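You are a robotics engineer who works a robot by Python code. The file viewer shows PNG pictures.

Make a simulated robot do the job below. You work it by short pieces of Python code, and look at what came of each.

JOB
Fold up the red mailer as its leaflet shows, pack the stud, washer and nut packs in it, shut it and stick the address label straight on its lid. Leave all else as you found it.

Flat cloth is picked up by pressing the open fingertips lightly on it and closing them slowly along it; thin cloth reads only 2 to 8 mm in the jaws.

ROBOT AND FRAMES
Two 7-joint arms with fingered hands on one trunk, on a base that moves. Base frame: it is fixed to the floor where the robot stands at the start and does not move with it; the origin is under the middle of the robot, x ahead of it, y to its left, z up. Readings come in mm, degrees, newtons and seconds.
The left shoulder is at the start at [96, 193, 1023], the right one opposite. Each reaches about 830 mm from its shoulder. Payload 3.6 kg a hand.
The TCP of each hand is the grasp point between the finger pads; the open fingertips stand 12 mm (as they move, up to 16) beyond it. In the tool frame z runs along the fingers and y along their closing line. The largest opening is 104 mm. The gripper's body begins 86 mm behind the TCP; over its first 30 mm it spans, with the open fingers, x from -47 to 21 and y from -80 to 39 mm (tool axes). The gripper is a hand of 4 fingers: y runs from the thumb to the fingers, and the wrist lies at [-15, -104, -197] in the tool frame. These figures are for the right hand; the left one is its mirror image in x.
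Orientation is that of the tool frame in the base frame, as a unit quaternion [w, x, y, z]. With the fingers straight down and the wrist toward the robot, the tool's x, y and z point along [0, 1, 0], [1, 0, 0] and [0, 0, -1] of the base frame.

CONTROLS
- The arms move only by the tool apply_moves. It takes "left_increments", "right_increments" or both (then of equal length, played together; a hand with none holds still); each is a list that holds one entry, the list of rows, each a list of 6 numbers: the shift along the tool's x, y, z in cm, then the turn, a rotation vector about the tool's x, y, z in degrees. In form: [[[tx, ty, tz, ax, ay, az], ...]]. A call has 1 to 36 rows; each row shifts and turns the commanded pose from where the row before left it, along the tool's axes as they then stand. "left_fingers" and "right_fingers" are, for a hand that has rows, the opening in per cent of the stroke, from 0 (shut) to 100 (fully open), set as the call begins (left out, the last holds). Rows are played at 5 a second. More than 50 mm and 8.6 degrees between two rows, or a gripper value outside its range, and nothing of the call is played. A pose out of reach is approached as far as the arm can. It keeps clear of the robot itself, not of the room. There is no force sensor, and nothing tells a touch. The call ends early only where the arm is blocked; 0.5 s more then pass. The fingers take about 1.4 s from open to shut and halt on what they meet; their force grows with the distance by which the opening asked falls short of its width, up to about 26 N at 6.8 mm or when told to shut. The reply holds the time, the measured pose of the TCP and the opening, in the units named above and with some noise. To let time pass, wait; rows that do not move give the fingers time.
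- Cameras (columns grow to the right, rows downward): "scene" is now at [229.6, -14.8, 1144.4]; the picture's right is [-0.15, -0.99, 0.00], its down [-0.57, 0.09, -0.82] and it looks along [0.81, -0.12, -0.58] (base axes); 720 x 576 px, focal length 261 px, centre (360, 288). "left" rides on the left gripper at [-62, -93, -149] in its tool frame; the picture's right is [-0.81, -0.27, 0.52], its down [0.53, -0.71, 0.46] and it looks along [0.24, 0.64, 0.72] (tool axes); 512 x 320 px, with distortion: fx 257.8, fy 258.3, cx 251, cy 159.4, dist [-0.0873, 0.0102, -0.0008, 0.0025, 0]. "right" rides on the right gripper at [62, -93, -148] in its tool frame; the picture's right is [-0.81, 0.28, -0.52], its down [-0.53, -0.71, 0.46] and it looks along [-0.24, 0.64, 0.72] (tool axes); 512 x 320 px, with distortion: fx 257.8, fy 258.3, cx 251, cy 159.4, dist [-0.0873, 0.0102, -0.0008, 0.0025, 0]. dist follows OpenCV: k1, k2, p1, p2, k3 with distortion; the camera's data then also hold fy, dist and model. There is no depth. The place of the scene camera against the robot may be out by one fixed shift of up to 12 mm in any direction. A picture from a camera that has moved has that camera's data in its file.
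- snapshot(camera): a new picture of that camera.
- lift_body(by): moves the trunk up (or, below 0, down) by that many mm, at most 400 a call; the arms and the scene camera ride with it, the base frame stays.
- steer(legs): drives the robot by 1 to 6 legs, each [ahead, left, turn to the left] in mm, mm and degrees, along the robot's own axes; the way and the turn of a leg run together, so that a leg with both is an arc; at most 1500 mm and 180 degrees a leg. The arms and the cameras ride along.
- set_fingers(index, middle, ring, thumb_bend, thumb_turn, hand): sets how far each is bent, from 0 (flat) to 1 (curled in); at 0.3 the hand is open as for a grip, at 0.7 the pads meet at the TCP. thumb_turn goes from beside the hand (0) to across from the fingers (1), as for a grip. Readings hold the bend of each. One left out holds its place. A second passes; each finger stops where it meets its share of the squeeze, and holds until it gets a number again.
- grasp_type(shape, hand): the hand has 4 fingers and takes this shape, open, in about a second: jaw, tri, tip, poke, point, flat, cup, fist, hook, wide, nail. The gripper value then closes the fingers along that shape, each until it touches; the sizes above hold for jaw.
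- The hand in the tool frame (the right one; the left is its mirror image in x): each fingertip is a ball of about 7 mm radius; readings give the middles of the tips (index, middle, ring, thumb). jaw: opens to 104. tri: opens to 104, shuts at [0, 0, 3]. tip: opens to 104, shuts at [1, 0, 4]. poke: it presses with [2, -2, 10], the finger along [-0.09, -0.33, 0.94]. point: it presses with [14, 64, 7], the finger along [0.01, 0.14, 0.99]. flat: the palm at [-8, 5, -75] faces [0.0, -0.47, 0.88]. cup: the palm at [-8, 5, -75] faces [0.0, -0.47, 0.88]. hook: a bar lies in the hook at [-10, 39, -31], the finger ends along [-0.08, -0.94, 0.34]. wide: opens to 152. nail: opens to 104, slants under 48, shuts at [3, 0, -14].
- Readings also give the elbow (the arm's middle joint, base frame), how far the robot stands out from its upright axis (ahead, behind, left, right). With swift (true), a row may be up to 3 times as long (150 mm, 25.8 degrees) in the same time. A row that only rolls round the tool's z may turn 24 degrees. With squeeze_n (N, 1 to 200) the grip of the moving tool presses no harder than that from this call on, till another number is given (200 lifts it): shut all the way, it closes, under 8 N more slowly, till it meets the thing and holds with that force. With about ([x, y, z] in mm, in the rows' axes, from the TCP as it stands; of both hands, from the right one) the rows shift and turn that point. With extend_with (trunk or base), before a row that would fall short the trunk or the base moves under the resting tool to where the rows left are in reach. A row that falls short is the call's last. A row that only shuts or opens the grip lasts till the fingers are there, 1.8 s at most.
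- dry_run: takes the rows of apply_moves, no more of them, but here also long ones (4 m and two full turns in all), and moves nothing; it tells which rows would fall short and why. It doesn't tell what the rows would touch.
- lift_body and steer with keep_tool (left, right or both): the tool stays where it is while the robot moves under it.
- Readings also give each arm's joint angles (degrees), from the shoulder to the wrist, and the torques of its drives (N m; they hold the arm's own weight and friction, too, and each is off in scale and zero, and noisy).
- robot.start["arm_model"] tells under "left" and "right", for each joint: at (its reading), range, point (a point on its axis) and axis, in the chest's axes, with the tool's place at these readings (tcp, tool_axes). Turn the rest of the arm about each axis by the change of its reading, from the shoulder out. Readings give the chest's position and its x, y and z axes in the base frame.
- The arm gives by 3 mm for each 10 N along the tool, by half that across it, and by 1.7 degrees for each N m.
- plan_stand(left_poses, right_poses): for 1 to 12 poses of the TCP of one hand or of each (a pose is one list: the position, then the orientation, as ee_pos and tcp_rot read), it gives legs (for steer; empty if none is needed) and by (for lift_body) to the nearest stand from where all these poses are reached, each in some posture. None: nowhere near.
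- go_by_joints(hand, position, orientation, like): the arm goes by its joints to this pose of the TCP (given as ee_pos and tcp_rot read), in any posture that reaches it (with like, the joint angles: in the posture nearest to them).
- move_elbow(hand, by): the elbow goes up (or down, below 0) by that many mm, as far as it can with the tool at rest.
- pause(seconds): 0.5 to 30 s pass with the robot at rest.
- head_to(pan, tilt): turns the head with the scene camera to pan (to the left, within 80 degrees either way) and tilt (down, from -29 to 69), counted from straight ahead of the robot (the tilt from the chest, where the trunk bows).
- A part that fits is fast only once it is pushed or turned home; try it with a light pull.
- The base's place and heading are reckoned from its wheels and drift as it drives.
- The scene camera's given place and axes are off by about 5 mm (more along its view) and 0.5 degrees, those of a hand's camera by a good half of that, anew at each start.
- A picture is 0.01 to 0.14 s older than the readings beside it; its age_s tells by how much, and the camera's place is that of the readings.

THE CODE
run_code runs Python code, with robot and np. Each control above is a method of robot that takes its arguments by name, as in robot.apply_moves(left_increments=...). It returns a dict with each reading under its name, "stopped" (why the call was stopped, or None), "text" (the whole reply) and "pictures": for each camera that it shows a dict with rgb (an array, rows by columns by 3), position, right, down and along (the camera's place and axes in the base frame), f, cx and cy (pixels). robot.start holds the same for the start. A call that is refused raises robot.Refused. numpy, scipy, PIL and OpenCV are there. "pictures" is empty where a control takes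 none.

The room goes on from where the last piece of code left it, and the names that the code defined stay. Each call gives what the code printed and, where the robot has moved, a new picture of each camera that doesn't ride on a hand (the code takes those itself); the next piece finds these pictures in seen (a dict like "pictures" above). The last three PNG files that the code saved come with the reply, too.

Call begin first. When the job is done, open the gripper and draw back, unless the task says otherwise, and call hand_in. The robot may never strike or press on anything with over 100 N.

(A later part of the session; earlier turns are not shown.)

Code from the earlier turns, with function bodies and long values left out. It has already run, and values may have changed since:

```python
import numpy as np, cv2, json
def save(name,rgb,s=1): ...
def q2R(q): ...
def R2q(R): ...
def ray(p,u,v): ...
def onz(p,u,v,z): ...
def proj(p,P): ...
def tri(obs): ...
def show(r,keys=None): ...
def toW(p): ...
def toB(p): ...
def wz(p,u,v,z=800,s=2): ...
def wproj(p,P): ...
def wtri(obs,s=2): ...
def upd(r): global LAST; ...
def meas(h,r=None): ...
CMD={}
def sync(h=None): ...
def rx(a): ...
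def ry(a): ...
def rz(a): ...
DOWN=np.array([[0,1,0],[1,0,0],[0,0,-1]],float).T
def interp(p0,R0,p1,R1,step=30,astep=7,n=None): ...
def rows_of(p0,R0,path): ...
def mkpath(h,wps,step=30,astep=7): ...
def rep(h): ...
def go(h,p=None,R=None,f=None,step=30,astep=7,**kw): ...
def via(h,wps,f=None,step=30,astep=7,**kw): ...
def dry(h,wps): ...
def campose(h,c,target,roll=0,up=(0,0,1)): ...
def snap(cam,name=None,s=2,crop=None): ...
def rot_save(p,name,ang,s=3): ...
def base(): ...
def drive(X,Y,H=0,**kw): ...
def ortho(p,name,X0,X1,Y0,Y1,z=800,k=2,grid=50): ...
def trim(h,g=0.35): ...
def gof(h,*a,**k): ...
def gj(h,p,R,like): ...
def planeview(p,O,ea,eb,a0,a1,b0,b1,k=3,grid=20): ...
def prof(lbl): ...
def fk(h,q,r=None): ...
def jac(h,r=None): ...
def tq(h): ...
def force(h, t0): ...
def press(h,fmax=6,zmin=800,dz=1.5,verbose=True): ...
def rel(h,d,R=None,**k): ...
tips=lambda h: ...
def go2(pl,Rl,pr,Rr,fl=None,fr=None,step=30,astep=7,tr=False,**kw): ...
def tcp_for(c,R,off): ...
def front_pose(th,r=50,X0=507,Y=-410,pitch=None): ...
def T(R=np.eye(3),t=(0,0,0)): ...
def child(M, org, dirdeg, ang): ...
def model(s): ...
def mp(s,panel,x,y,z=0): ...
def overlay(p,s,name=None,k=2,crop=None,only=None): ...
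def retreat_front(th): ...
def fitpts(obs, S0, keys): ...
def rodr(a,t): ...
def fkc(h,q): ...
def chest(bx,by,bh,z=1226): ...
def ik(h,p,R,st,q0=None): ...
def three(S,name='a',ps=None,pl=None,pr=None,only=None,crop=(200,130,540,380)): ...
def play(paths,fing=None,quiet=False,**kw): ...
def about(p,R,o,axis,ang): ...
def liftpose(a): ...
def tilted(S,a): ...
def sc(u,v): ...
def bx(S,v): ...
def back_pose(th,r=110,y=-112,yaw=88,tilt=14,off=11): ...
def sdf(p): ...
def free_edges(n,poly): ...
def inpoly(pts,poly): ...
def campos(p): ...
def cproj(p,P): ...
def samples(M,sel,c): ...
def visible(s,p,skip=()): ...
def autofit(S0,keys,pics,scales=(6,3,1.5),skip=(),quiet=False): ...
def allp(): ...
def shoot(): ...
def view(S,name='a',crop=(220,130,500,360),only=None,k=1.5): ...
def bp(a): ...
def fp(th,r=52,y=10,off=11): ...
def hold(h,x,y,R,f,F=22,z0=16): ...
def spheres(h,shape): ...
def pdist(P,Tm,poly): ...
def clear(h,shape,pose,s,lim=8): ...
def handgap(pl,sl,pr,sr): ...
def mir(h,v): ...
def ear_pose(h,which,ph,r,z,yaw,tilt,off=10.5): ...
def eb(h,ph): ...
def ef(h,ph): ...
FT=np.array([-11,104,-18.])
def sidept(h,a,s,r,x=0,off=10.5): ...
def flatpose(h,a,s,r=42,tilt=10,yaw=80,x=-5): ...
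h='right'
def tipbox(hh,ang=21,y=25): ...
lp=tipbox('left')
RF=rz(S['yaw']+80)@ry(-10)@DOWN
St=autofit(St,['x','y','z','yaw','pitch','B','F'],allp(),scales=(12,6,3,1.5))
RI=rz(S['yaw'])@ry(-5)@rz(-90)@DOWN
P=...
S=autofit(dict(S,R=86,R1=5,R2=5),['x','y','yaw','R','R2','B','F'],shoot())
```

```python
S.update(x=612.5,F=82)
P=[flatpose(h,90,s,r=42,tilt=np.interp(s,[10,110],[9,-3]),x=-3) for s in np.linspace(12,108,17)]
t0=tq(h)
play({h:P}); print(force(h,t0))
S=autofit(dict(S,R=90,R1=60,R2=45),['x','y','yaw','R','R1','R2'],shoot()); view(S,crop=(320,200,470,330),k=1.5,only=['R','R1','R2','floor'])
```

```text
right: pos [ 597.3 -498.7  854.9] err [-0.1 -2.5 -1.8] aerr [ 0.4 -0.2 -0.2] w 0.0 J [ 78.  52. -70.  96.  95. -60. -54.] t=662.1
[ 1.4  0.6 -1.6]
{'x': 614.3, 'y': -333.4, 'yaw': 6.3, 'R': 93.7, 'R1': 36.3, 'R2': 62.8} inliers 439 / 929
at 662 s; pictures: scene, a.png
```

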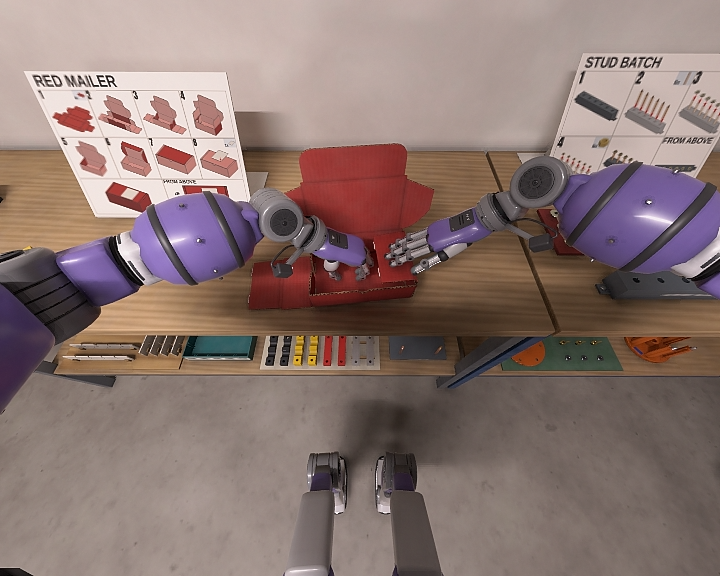

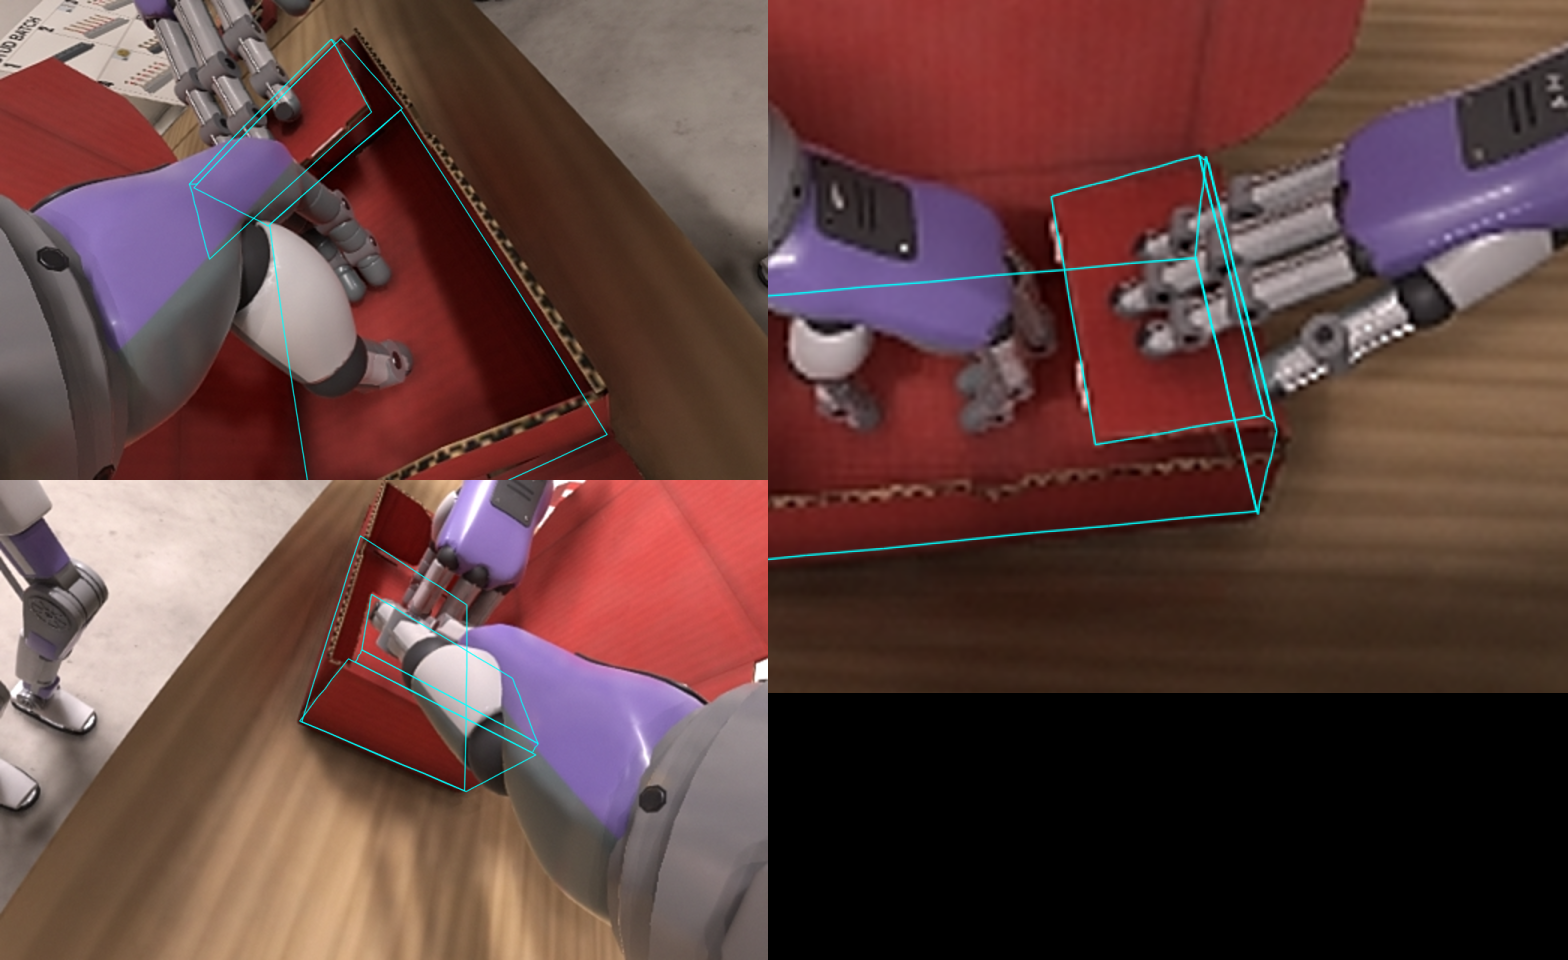

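```python
play({h:[flatpose(h,a,s,r=42,tilt=np.interp(s,[10,110],[9,-3]),x=-3) for a,s in [(90,100),(87,92),(84,84),(80,76),(75,68),(68,62),(60,58),(52,52)]]})
rel(h,[0,-40,40])
rel('left',[0,0,14]); go('left',bx(S,[-8,58,24]),f=0); go('left',bx(S,[-8,58,16])); press('left',16,798,2,verbose=False)
upd(robot.grasp_type(shape='jaw',hand=h)); go(h,f=55)
S=autofit(dict(S,R=60,R1=35,R2=30),['x','y','yaw','R','R1','R2'],shoot(),scales=(12,6,3,1.5)); view(S,crop=(320,200,470,330),k=1.3,only=['R','R1','R2','floor'])
```

```text
right: pos [ 606.9 -585.6  879.1] err [-3.3 -1.1 -0.4] aerr [-0.5 -0.2  0. ] w 0.0 J [ 74.  60. -61.  87. 111. -67. -74.] t=665.3
right: pos [ 607.  -629.3  920.9] err [-3.2 -4.8  1.4] aerr [-0.4 -0.2  0. ] w 0.0 J [ 78.  65. -60.  85. 115. -73. -77.] t=666.2
left: pos [ 602.4 -305.3  819.5] err [0.1 0.3 1. ] aerr [ 0.2  0.1 -0. ] w 30.3 J [ 77.  38. -76.  96.  77. -49. -36.] t=666.9
left: pos [ 599.2 -274.7  827.7] err [-0.8  1.9  1.2] aerr [ 0.1 -0.  -0. ] w 13.9 J [ 76.  43. -75.  99.  80. -50. -39.] t=667.8
left: pos [ 601.  -273.4  818. ] err [ 1.   3.3 -0.5] aerr [ 0.2  0.1 -0. ] w 0.1 J [ 76.  42. -75.  98.  80. -49. -40.] t=668.6
right: pos [ 606.6 -629.2  920.1] err [-3.6 -4.7  0.6] aerr [-0.5 -0.3  0. ] w 57.1 J [ 78.  65. -60.  85. 115. -73. -77.] t=674.5
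{'x': 613.4, 'y': -333.2, 'yaw': 6.0, 'R': 64.7, 'R1': 76.8, 'R2': -25.0} inliers 603 / 1050
at 674 s; pictures: scene, a.png
```

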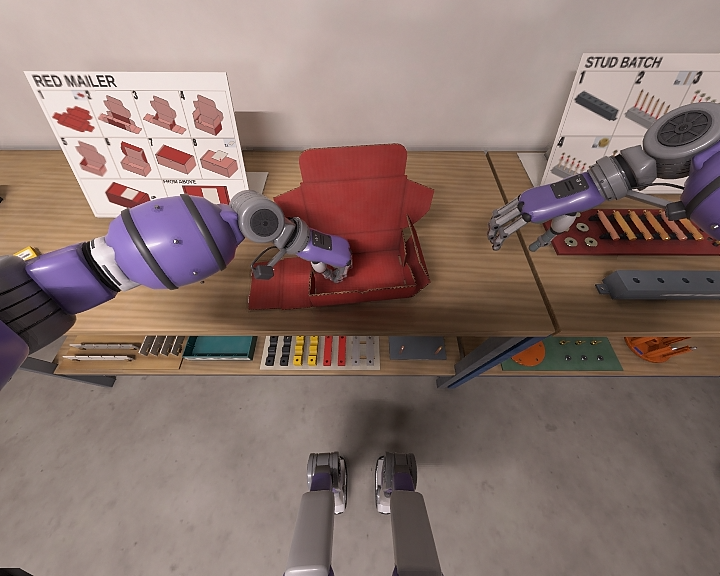

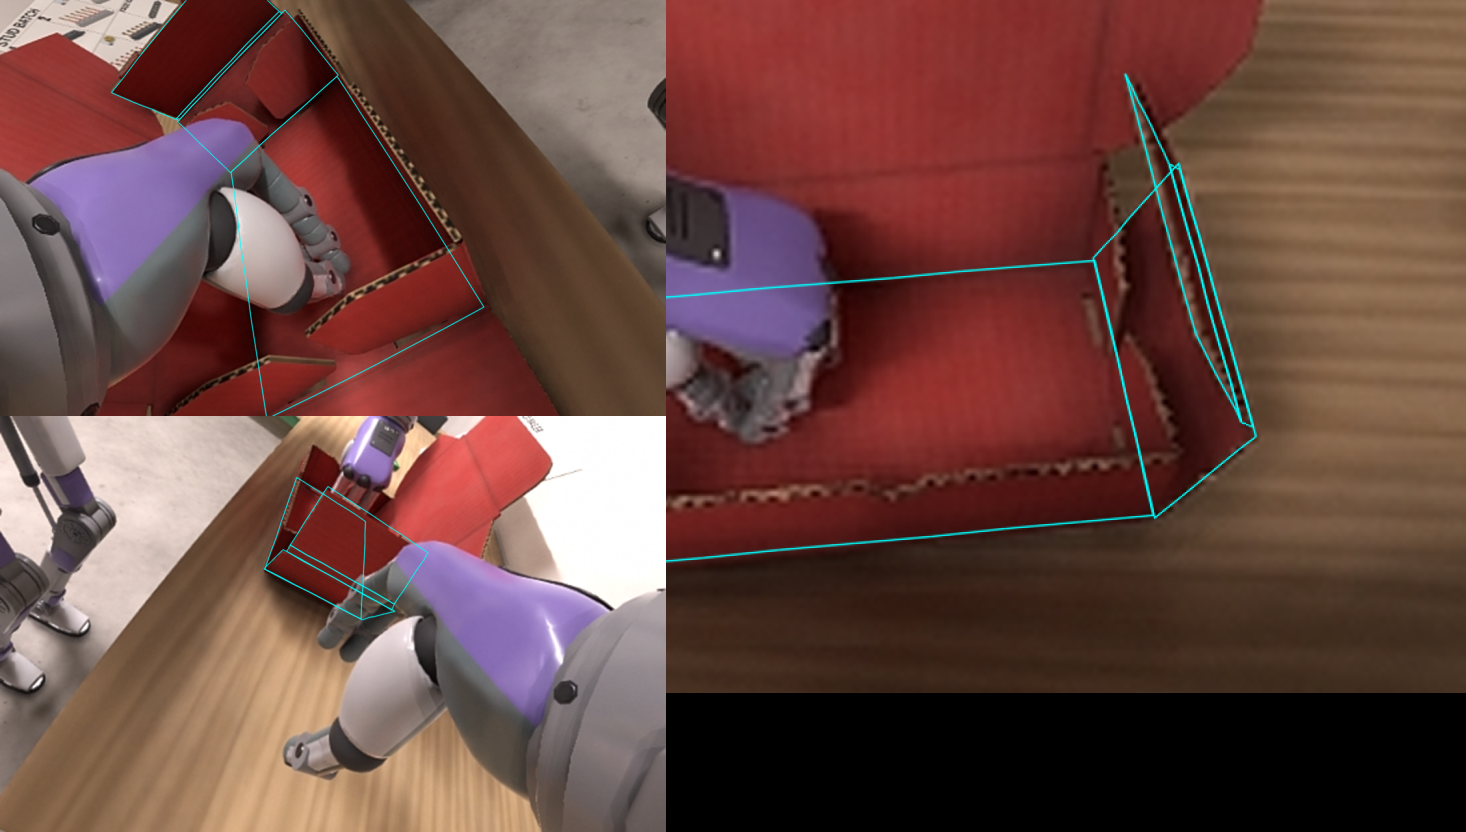

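```python
trim(h,0.8)
def rollpose(h,a,s,xo=4):
    sy=-1 if h=='right' else 1
    r=np.interp(s,[110,165],[45,35])
    Fw,t=sidept(h,a,s,r,0,off=np.interp(s,[60,120],[11,9]))
    Fb=rz(-S['yaw'])@(Fw-bx(S,[0,0,0])); Fy,Fz=Fb[1]*sy,Fb[2]      # outward positive
    if s>=95:
        Ty,Tz=117.5,np.interp(s,[95,130,180],[52,42,33])
        d=np.hypot(Ty-Fy,Tz-Fz); tilt=np.degrees(np.arctan2(Fz-Tz,Ty-Fy))
    else: d=66; tilt=np.interp(s,[50,95],[15,18])
    f=float(np.clip((d-15)/1.04,0,100))
    R=rz(S['yaw']-sy*90)@ry(-tilt)@DOWN
    c=bx(S,[xo,sy*Fy,Fz])
    return (tcp_for(c,R,mir(h,[-8,7+0.52*f,4])),R),f,t,tilt
seq=[(50,50),(64,52),(77,56),(90,62),(90,75),(90,88),(90,98),(90,110),(90,122),(90,134),(90,146),(90,158),(90,168),(90,178)]
for a,s in seq:
    po,f,t,tl_=rollpose(h,a,s); print(a,s,round(f),round(tl_),clear(h,f,po,t,4),ik(h,*po,base())[1],handgap(CMD['left'],0,po,f))
```

```text
50 50 49 15 {'R2': 'm2:-6'} 0.0 ('palm', 'm2', 158)
64 52 49 15 {'R2': 'm3:-0'} 0.0 ('palm', 'm2', 133)
77 56 49 15 {'R2': 'm3:0'} 0.0 ('palm', 'm2', 106)
90 62 49 16 {'R2': 'm3:0'} 0.0 ('palm', 'm2', 77)
90 75 49 17 {'R2': 'm3:0'} 0.0 ('palm', 'm2', 67)
90 88 49 18 {'R': 't3:3', 'R2': 'i3:-1'} 0.0 ('palm', 'm2', 60)
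90 98 48 21 {'R': 't3:-1', 'R2': 'i3:-1'} 0.0 ('palm', 'm2', 58)
90 110 46 14 {'R': 't3:-1', 'R2': 'i3:-2'} 0.0 ('palm', 'm2', 55)
90 122 41 10 {'R': 't3:-2', 'R2': 'i3:-2'} 0.0 ('palm', 'm2', 55)
90 134 35 6 {'R': 't3:-2', 'R2': 'i3:-2'} 0.0 ('palm', 'm1', 56)
90 146 29 3 {'R': 't3:-2', 'R2': 'i3:-3'} 0.0 ('palm', 'm1', 58)
90 158 22 0 {'R': 't3:-2', 'R2': 'i3:-3'} 0.0 ('palm', 'm1', 63)
90 168 17 -1 {'FR': 'i3:4', 'R': 't3:-2', 'R2': 'm3:-4'} 0.0 ('palm', 'm1', 68)
90 178 11 -4 {'FR': 'i3:-2', 'BR': 'm3:1', 'R': 't3:-2', 'R2': 'm3:-4'} 0.0 ('palm', 'm1', 71)
at 674 s; pictures: none, as the robot has not moved
```

```python
def rollstep(h,a,s,**k):
    po,f,t,_=rollpose(h,a,s); go(h,*po,f=f,step=5,astep=3,quiet=True,**k); return t
po,f,t,_=rollpose(h,52,50); go(h,po[0]+[0,-25,10],po[1],f=49,step=20); trim(h)
path=[rollpose(h,a,s)[0] for a,s in zip(np.interp(np.arange(15),[0,8,14],[52,90,90]),np.interp(np.arange(15),[0,8,14],[50,62,98]))]
go(h,*path[0],step=8); play({h:path[1:]})
for s in (112,124,136):
    t=rollstep(h,90,s); print(s,LAST[h+'_grip_width'],meas(h)[0]-CMD[h][0])
S=autofit(t,['x','y','yaw','R','R1','R2'],shoot()); view(S,crop=(320,200,470,330),k=1.5,only=['R','R1','R2','floor'])
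```

```text
right: pos [ 629.9 -539.4  913.4] err [1.3 2.3 0.3] aerr [ 0.4  0.  -0.2] w 50.9 J [ 79.  51. -60.  75. 122. -77. -85.] t=676.6
right: pos [ 628.5 -514.8  903.6] err [-0.2  1.8  0.5] aerr [ 0.3  0.1 -0.1] w 50.9 J [ 78.  49. -61.  77. 120. -74. -83.] t=677.8
right: pos [ 619.5 -420.6  869.4] err [0.9 0.6 0.4] aerr [ 0.3  0.2 -0. ] w 51.1 J [ 73.  40. -62.  78. 118. -65. -81.] t=681.0
112 48.3 [ 1.5 -1.   0.9]
124 40.7 [1.8 1.4 0.3]
136 34.5 [2.1 2.5 1.5]
{'x': 615.1, 'y': -333.7, 'yaw': 6.5, 'R': 96.3, 'R1': 60.9, 'R2': 68.2} inliers 407 / 945
at 684 s; pictures: scene, a.png
```

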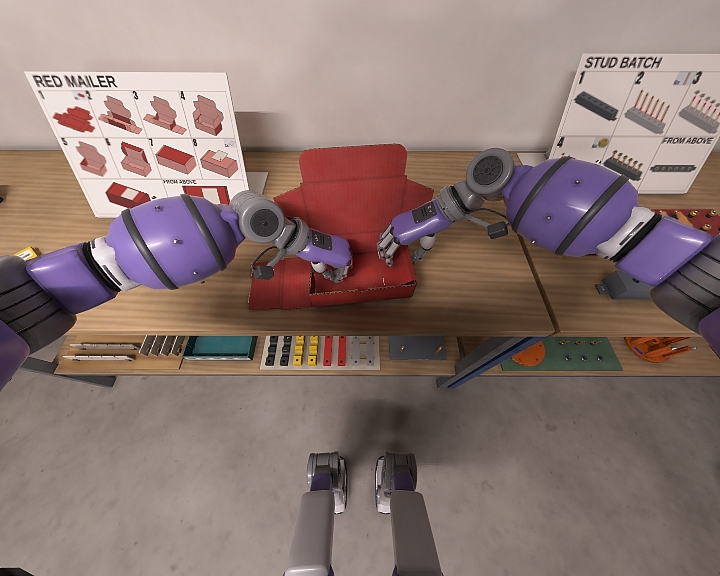

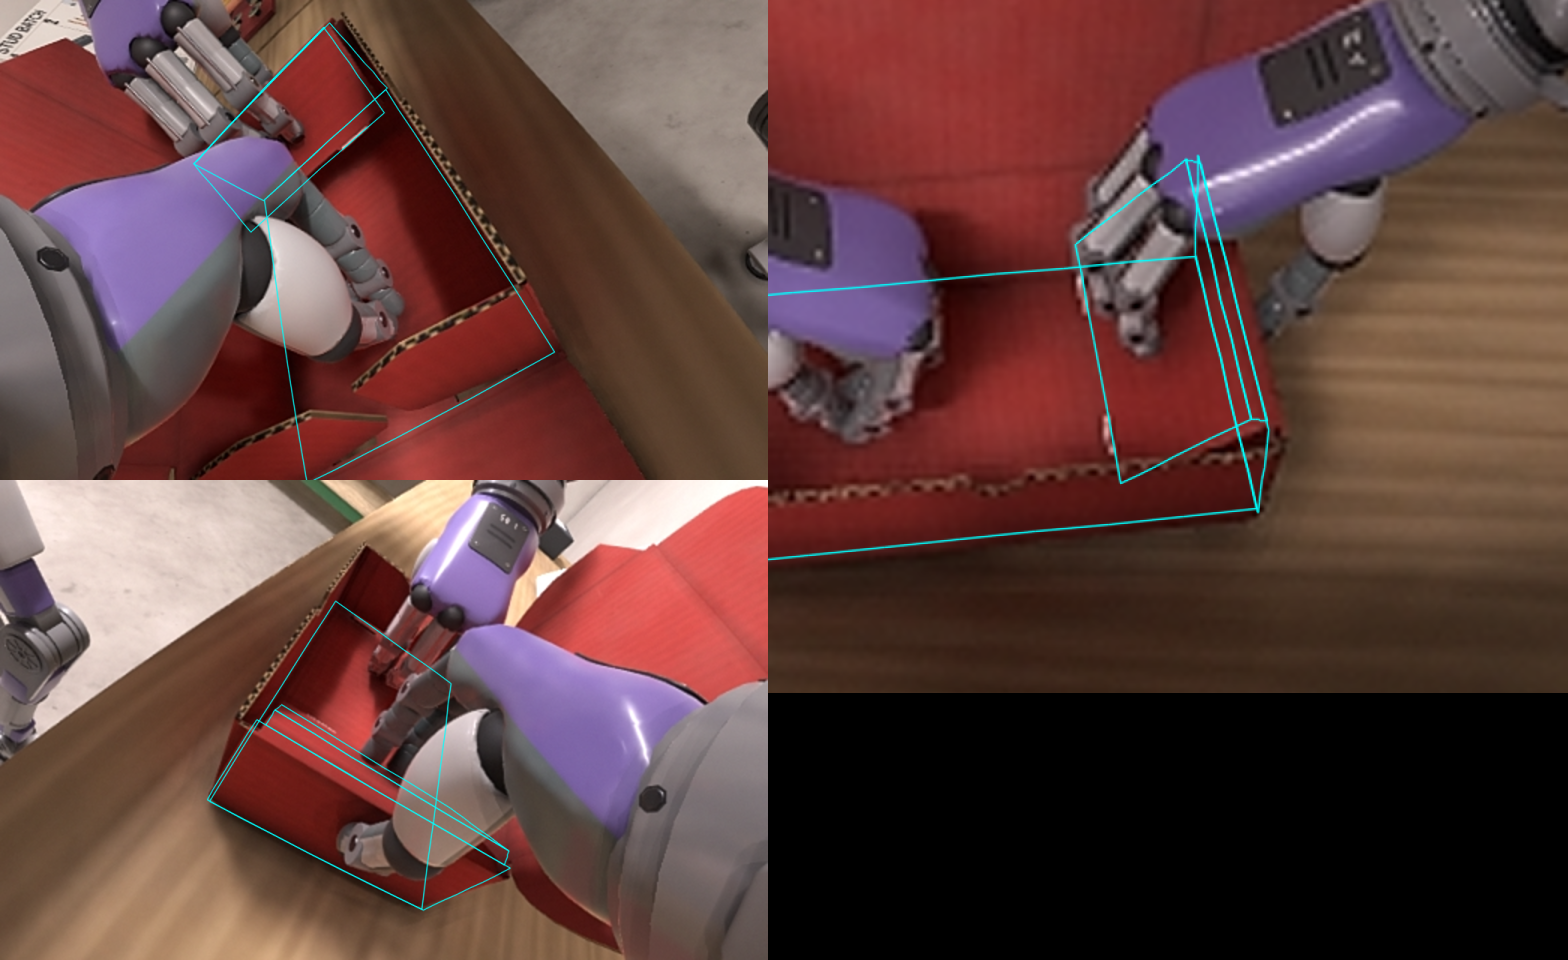

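```python
S.update(x=613.5,y=-333.4,yaw=6.2)
for s in (148,160,170,179):
    t=rollstep(h,90,s); upd(robot.pause(seconds=0.5)); print(s,rollpose(h,90,s)[1],LAST[h+'_grip_width'],meas(h)[0]-CMD[h][0],LAST[h+'_fingertips'])
go(h,f=0,squeeze_n=20); print(LAST[h+'_fingertips'])
shoot(); view(None,crop=(320,200,470,330),k=1.5)
```

```text
148 27.95840049220093 32.2 [0.6 1.9 0.4] [[6.3, 20.5, 3.4], [-10.7, 22.7, 2.9], [-27.1, 20.9, -0.3], [0.1, -19.2, 1.4]]
160 21.281301593795487 20.4 [ 1.4 -0.5  1.6] [[6.9, 13.7, 3.2], [-11.1, 15.1, 2.1], [-27.0, 18.0, -1.0], [0.4, -14.1, 0.6]]
170 15.801355048367324 18.5 [0.7 0.7 2.2] [[5.4, 13.8, 3.0], [-10.6, 13.9, 3.4], [-27.4, 14.3, -0.4], [0.4, -13.3, 1.8]]
179 10.75230831966963 15.3 [1.8 2.2 3.5] [[6.7, 13.3, 3.4], [-11.0, 12.1, 1.9], [-27.2, 12.1, -0.6], [0.8, -12.0, 2.5]]
right: pos [ 622.4 -434.7  842.4] err [1.7 2.2 3.7] aerr [ 0.3  0.1 -0.1] w 14.2 J [ 83.  38. -75.  85.  95. -64. -60.] t=689.8
[[4.8, 11.0, 2.9], [-11.0, 12.1, 1.9], [-27.2, 12.1, -0.6], [0.8, -12.0, 2.5]]
at 690 s; pictures: scene, a.png
```

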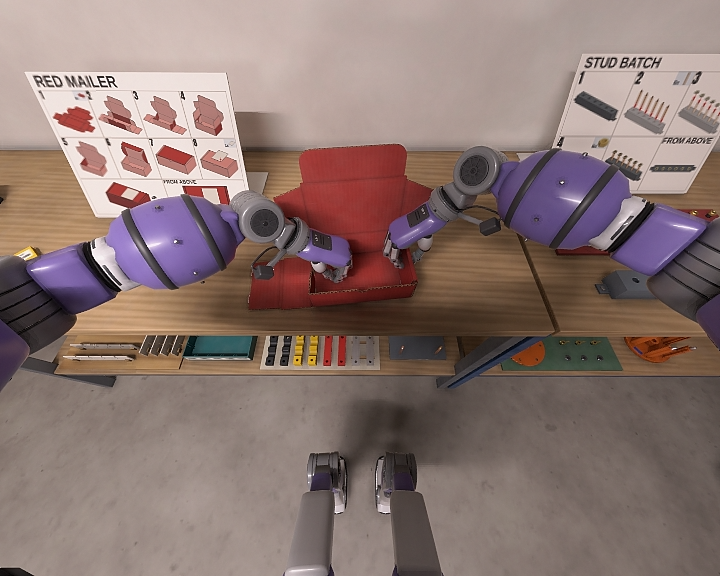

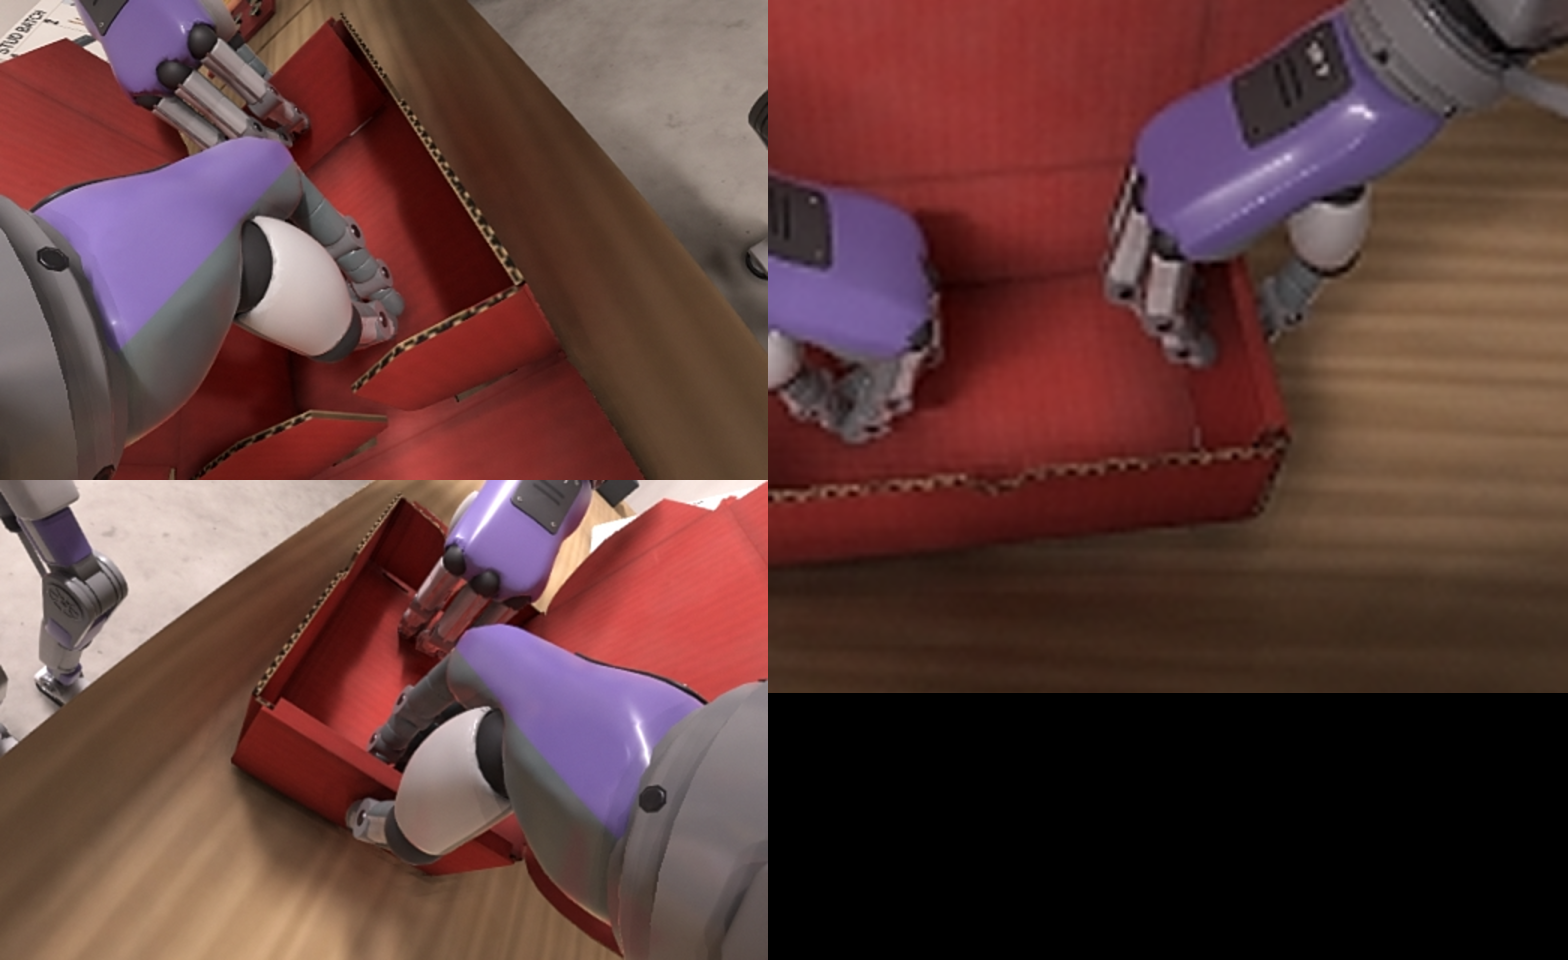

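```python
t0=tq(h); rel(h,[0,0,-2]); print(force(h,t0)); rel(h,[0,0,4])
go(h,f=22); a1=snap('left')['rgb']; go(h,f=40); a2=snap('left')['rgb']
rel(h,[0,0,70],step=15); rel(h,[-10,-70,20])
S=autofit(dict(S,R=90,R1=90,R2=90),['x','y','yaw','R','F','B'],shoot()); view(None,crop=(320,200,470,330),k=1.5)
```

```text
right: pos [ 622.3 -434.6  842.2] err [1.6 2.2 5.5] aerr [ 0.4 -0.   0. ] w 13.7 J [ 83.  38. -75.  85.  95. -64. -60.] t=690.2
[-0.2 -1.2 -2.9]
right: pos [ 622.2 -435.   843.2] err [1.5 1.8 2.5] aerr [0.2 0.1 0.1] w 13.8 J [ 83.  38. -75.  85.  95. -65. -60.] t=690.8
right: pos [ 623.2 -434.2  841.4] err [2.4 2.7 0.7] aerr [ 0.2  0.  -0.1] w 21.4 J [ 83.  38. -75.  84.  95. -64. -60.] t=692.4
right: pos [ 623.3 -434.2  841.3] err [2.5 2.6 0.6] aerr [ 0.2  0.  -0.1] w 40.8 J [ 83.  38. -75.  84.  95. -64. -60.] t=693.2
right: pos [ 623.6 -433.9  911.1] err [2.9 3.  0.4] aerr [ 0.2  0.  -0.1] w 41.2 J [ 90.  41. -74.  91.  98. -70. -54.] t=694.6
right: pos [ 610.9 -504.2  930.5] err [ 0.2  2.6 -0.2] aerr [ 0.3 -0.  -0.1] w 41.2 J [ 88.  51. -70.  94. 103. -74. -60.] t=695.7
{'x': 612.4, 'y': -333.5, 'yaw': 5.7, 'R': 86.2, 'F': 87.3, 'B': 82.4} inliers 402 / 1066
at 696 s; pictures: scene, a.png
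```

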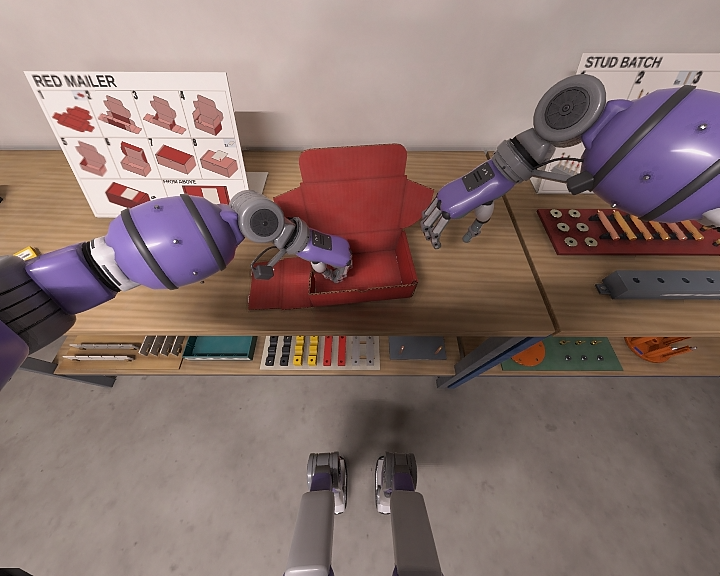

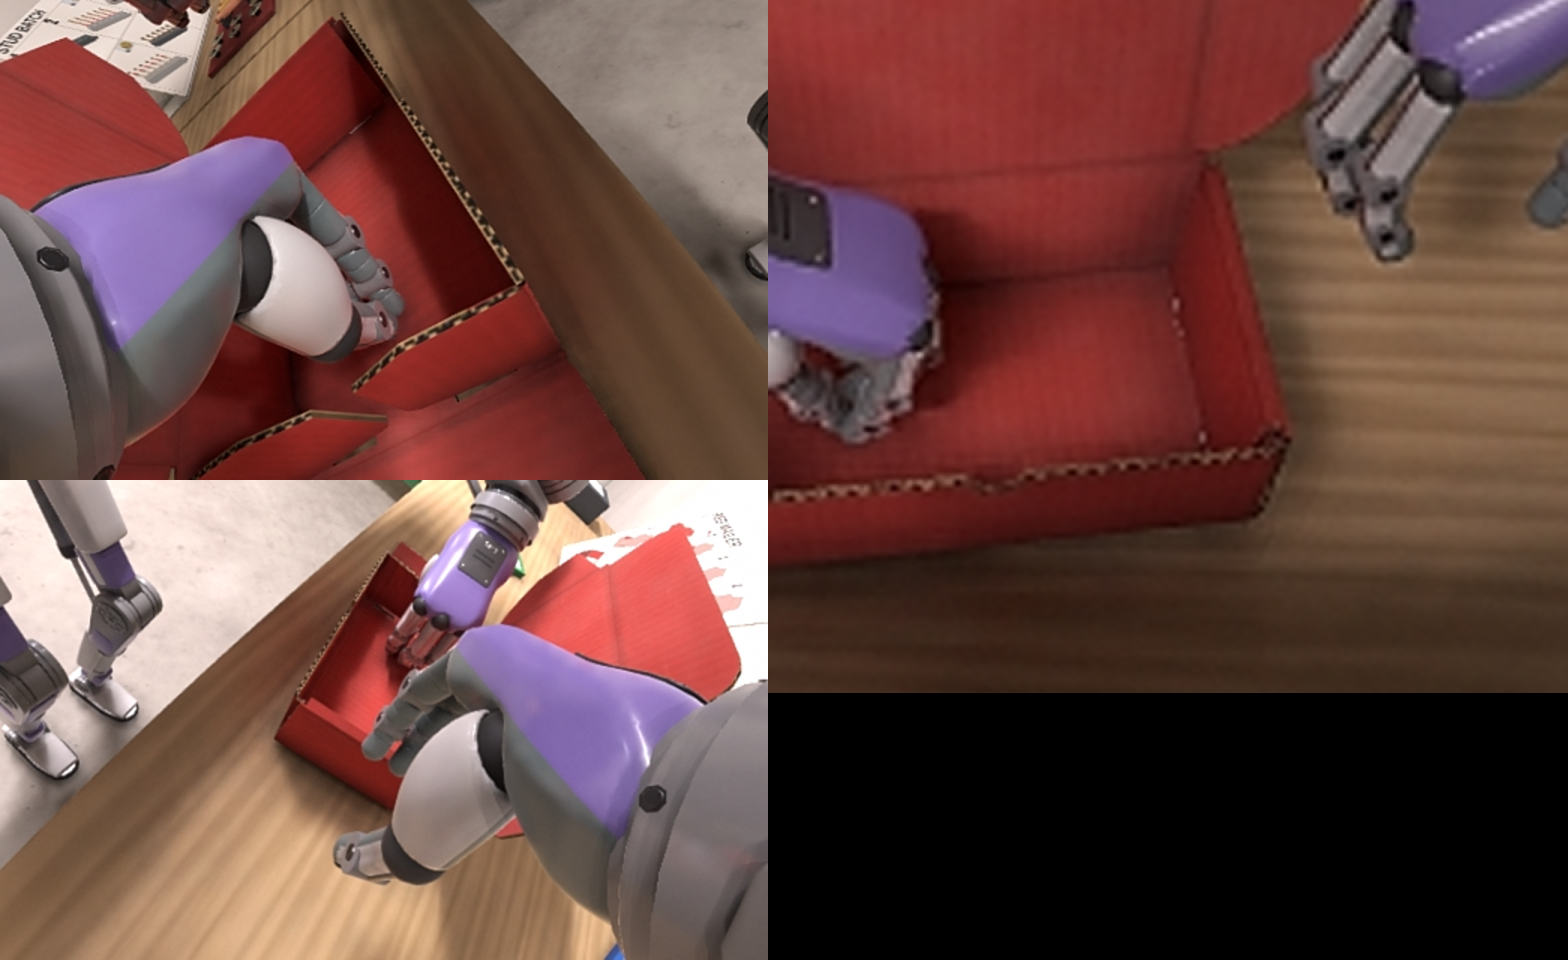

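```python
S.update(x=613,y=-333.4,yaw=6,R=90,R1=90,R2=90,F=82,B=83)
rel('left',[0,0,100]); trim('left')
gof('left',[590,-130,950],rz(-70)@ry(-8)@DOWN); gof('left',[570,-10,930],rz(-70)@ry(-10)@DOWN)
upd(robot.grasp_type(shape='flat',hand='left')); upd(robot.pause(seconds=0.7)); print(LAST['left_fingertips'])
gof('right',[570,-470,950],rz(40)@ry(-8)@DOWN)
lp=tipbox('right')
h='left'
St=dict(S,x=622,y=-335,z=824,pitch=21,yaw=1)
St=autofit(St,['x','y','z','yaw','pitch','B','F'],shoot(),scales=(12,6,3,1.5))
for xx in (61,30,0,-61): print(xx,mp(St,'L2',63,xx,-3))
view(St,crop=(190,160,450,340),k=1)
```

```text
left: pos [ 600.  -273.9  906.4] err [0.  2.7 1.9] aerr [ 0.3 -0.  -0.1] w 0.1 J [ 84.  46. -72. 106.  83. -57. -32.] t=697.0
left: pos [ 587.6 -128.4  950.3] err [-2.4  1.6  0.3] aerr [-0.1 -0.  -0.1] w 0.1 J [ 77.  71. -62. 108. 108. -52. -47.] t=698.7
left: pos [570.  -10.1 928.6] err [ 0.  -0.1 -1.4] aerr [-0.2  0.2 -0.1] w 0.1 J [ 67.  81. -57.  95. 129. -57. -77.] t=700.2
[[-11.0, 96.9, -23.9], [11.0, 105.7, -19.2], [32.0, 97.4, -23.7], [-40.2, 56.0, -46.5]]
right: pos [ 571.1 -467.5  948.7] err [ 1.1  2.5 -1.3] aerr [ 0.1  0.2 -0.3] w 41.2 J [ 78.  66. -69. 132.  51. -50.  31.] t=704.0
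right: pos [ 541.7 -363.8  902.9] err [0.  2.3 0.1] aerr [ 0.1  0.1 -0.2] w 37.2 J [ 66.  35. -75. 135.   6. -92.  71.] t=706.0
right: pos [ 541.7 -365.1  851.2] err [0.1 1.  2.4] aerr [ 0.   0.  -0.1] w 37.2 J [ 62.  36. -79. 129.  -1. -84.  74.] t=707.3
right: pos [ 541.9 -365.2  851.1] err [0.2 0.5 1.4] aerr [ 0.   0.  -0.1] w 0.0 J [ 62.  36. -79. 129.  -1. -84.  74.] t=709.2
right: pos [ 566.8 -362.5  898.9] err [-1.9  0.4  2.1] aerr [0.2 0.1 0.1] w 0.0 J [ 71.  33. -71. 126.  22. -90.  67.] t=711.4
{'x': 618.3, 'y': -334.8, 'z': 823.7, 'yaw': 4.0, 'pitch': 21.1, 'B': 83.1, 'F': 84.9} inliers 611 / 1064
61 [543.4 -95.4 842.9]
30 [572.3 -93.4 831.7]
0 [600.2 -91.5 820.9]
-61 [657.  -87.5 798.9]
at 711 s; pictures: scene, a.png
```

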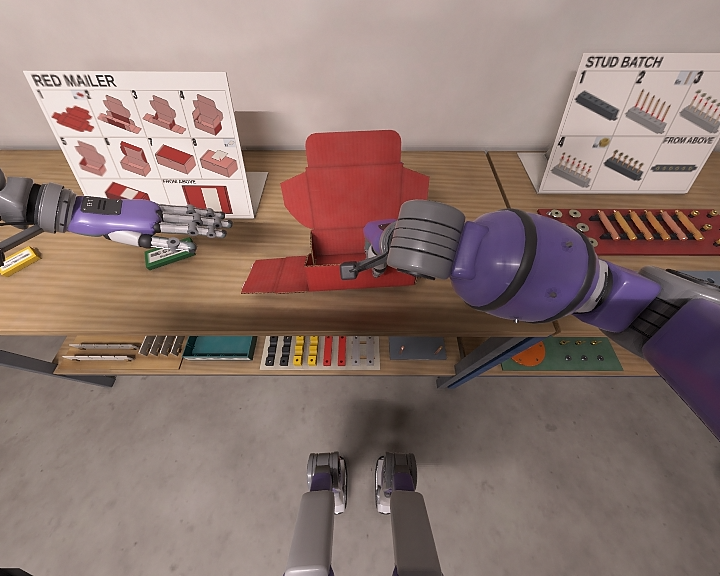

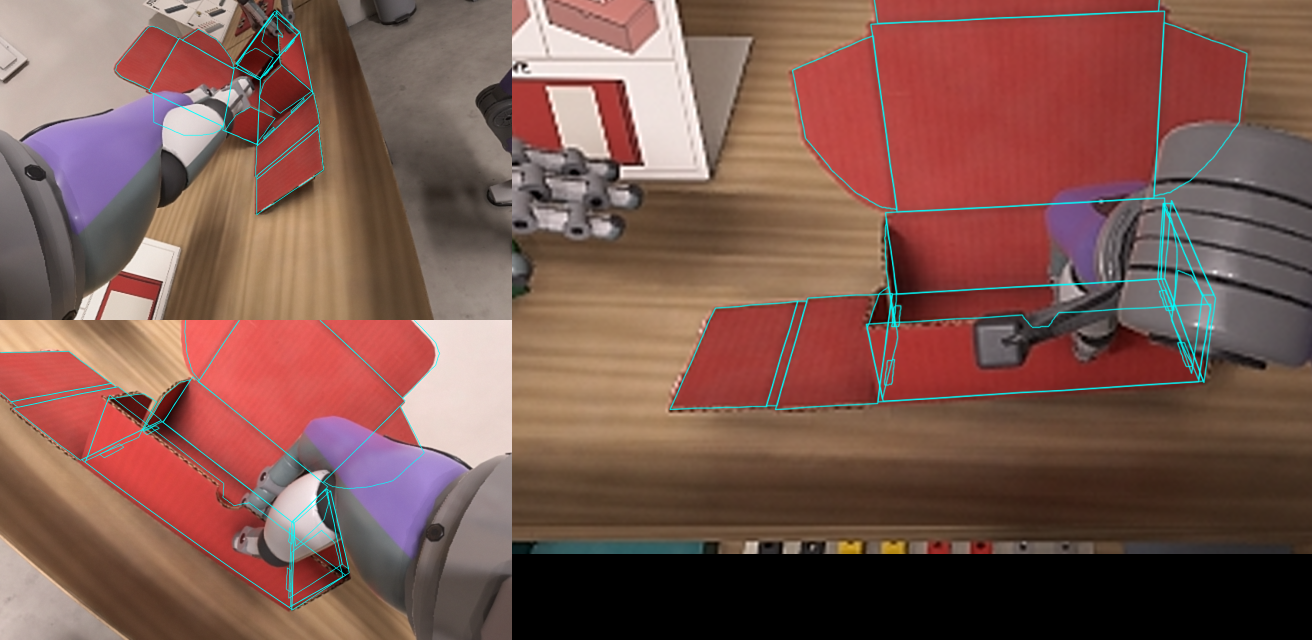

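```python
RF=rz(4-80)@ry(-10)@DOWN; FTl=mir('left',FT)
gof(h,tcp_for([553,-60,850],RF,FTl),RF); gof(h,tcp_for([553,-66,812],RF,FTl),RF,step=12)
go(h,tcp_for([553,-119,811],RF,FTl),RF,step=8); print(tips(h)[1])
play({'right':[lp(a) for a in np.linspace(19,1,9)]})
go('right',f=36); rel('right',[0,0,60])
RI=rz(4)@ry(-5)@rz(90)@DOWN
gof('right',[595,-370,930],rz(45)@ry(-8)@DOWN,f=30); gof('right',[605,-365,905],RI)
S=autofit(dict(S,x=612,y=-335,yaw=4,L=12),['x','y','yaw','L'],shoot(),scales=(10,5,2))
RI=rz(S['yaw'])@ry(-5)@rz(90)@DOWN
gof('right',bx(S,[-8,-30,45]),RI,step=15); go('right',bx(S,[-8,-30,18]),step=6); press('right',18,798,2,verbose=False)
S=autofit(S,['x','y','yaw','L','B','F'],shoot()); view(S,crop=(190,160,450,340),k=1)
print(tips(h)[1],sidept(h,S['L'],0,42,-42)[0])
```

```text
left: pos [519.   36.6 815.1] err [0.7 3.  0.9] aerr [ 0.1 -0.1  0.2] w 96.1 J [  57.   78.  -65.   82.  140.  -57. -105.] t=713.0
left: pos [517.6  26.  776.3] err [-0.7 -1.7  0.1] aerr [-0.1  0.   0.1] w 96.1 J [  54.   73.  -65.   77.  140.  -55. -109.] t=714.2
left: pos [518.6 -25.3 773.9] err [ 0.3 -0.  -1.3] aerr [0.  0.  0.1] w 96.1 J [  54.   73.  -66.   86.  135.  -47. -101.] t=715.9
[ 553.4 -120.4  812.5]
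right: pos [ 543.5 -366.1  852.5] err [ 0.9 -0.4  0.4] aerr [ 0.  -0.2  0.2] w 0.0 J [ 62.  36. -78. 129.   0. -84.  73.] t=718.2
right: pos [ 543.4 -366.4  852. ] err [ 0.9 -0.8 -0.1] aerr [-0.  -0.1  0.2] w 38.2 J [ 62.  36. -78. 129.   0. -84.  73.] t=719.7
right: pos [ 543.8 -366.3  909.1] err [ 1.3 -0.6 -3. ] aerr [ 0.  -0.   0.2] w 38.4 J [ 66.  35. -74. 136.   8. -93.  70.] t=720.5
right: pos [ 597.6 -370.5  930.6] err [ 2.6 -0.5  0.6] aerr [-0.2 -0.1  0.1] w 30.5 J [ 80.  46. -72. 122.  45. -56.  32.] t=722.0
right: pos [ 604.5 -365.1  905.1] err [-0.5 -0.1  0.1] aerr [0.1 0.1 0.1] w 30.5 J [ 90.  38. -79.  99.  92. -56. -43.] t=724.0
{'x': 618.3, 'y': -342.1, 'yaw': 2.1, 'L': 14.8} inliers 297 / 925
right: pos [ 611.4 -371.4  844.7] err [ 0.   1.  -2.8] aerr [ 0.  -0.   0.1] w 30.5 J [ 85.  37. -82.  94.  89. -51. -47.] t=725.1
right: pos [ 610.1 -371.   821.2] err [-1.3  1.4  0.7] aerr [-0.1  0.   0. ] w 30.5 J [ 83.  36. -82.  91.  89. -49. -50.] t=726.5
{'x': 614.5, 'y': -346.3, 'yaw': 2.5, 'L': 8.5, 'B': 83.5, 'F': 87.9} inliers 410 / 882
[ 553.2 -118.7  809.8] [ 562.8 -125.1  809.1]
at 732 s; pictures: scene, a.png
```

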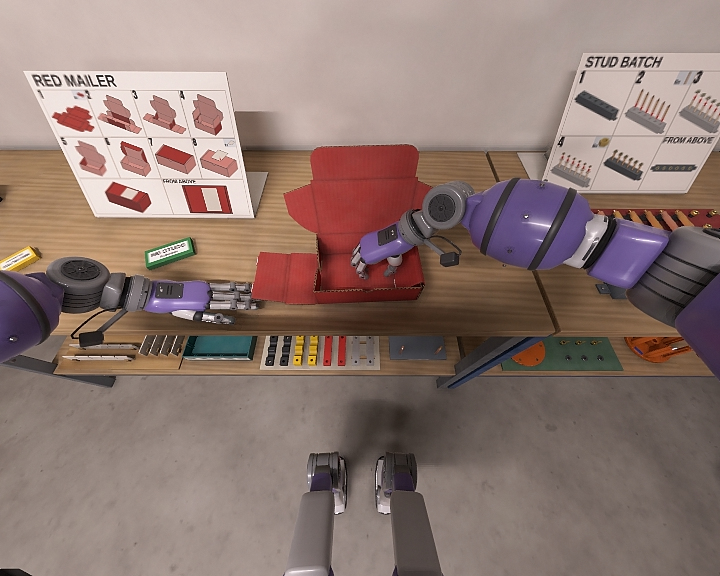

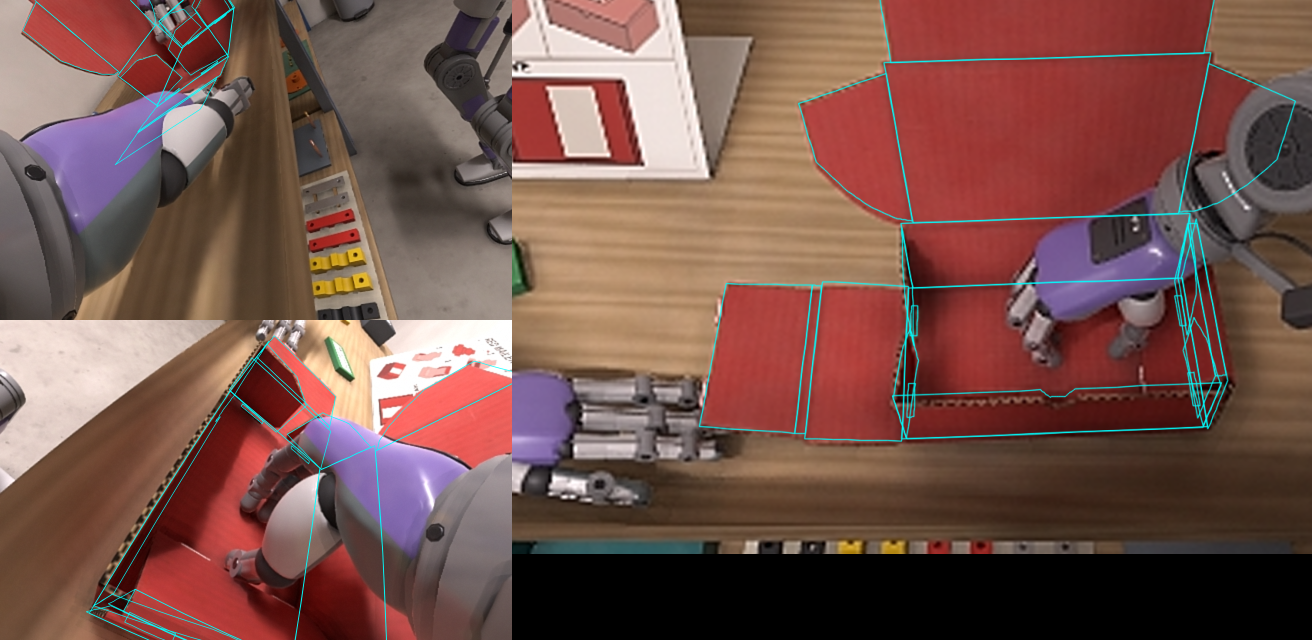

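```python
S.update(F=83,R=85,R1=80,R2=70)
P=[flatpose(h,a,np.interp(a,[12,90],[0,8]),r=np.interp(a,[12,50],[45,38]),x=np.interp(a,[12,60],[-50,-5])) for a in np.linspace(12,88,20)]
play({h:P})
S=autofit(dict(S,L=86,L1=5,L2=10),['x','y','yaw','L','L2','R','R2'],shoot())
P=[flatpose(h,90,s,r=42,tilt=np.interp(s,[10,110],[9,-3]),x=-3) for s in np.linspace(12,100,15)]
print(handgap(P[-1],'flat',CMD['right'],30))
view(S,crop=(270,180,470,340),k=1.2)
```

```text
left: pos [ 572.6 -135.9  880. ] err [ 0.5 -0.6  1.5] aerr [-0.1 -0.1  0.1] w 0.0 J [ 72.  68. -68. 103. 114. -48. -65.] t=737.2
{'x': 619.2, 'y': -348.4, 'yaw': 1.8, 'L': 83.3, 'L2': 21.5, 'R': 86.8, 'R2': 61.9} inliers 411 / 925
('m3', 'm1', 31)
at 737 s; pictures: scene, a.png
```

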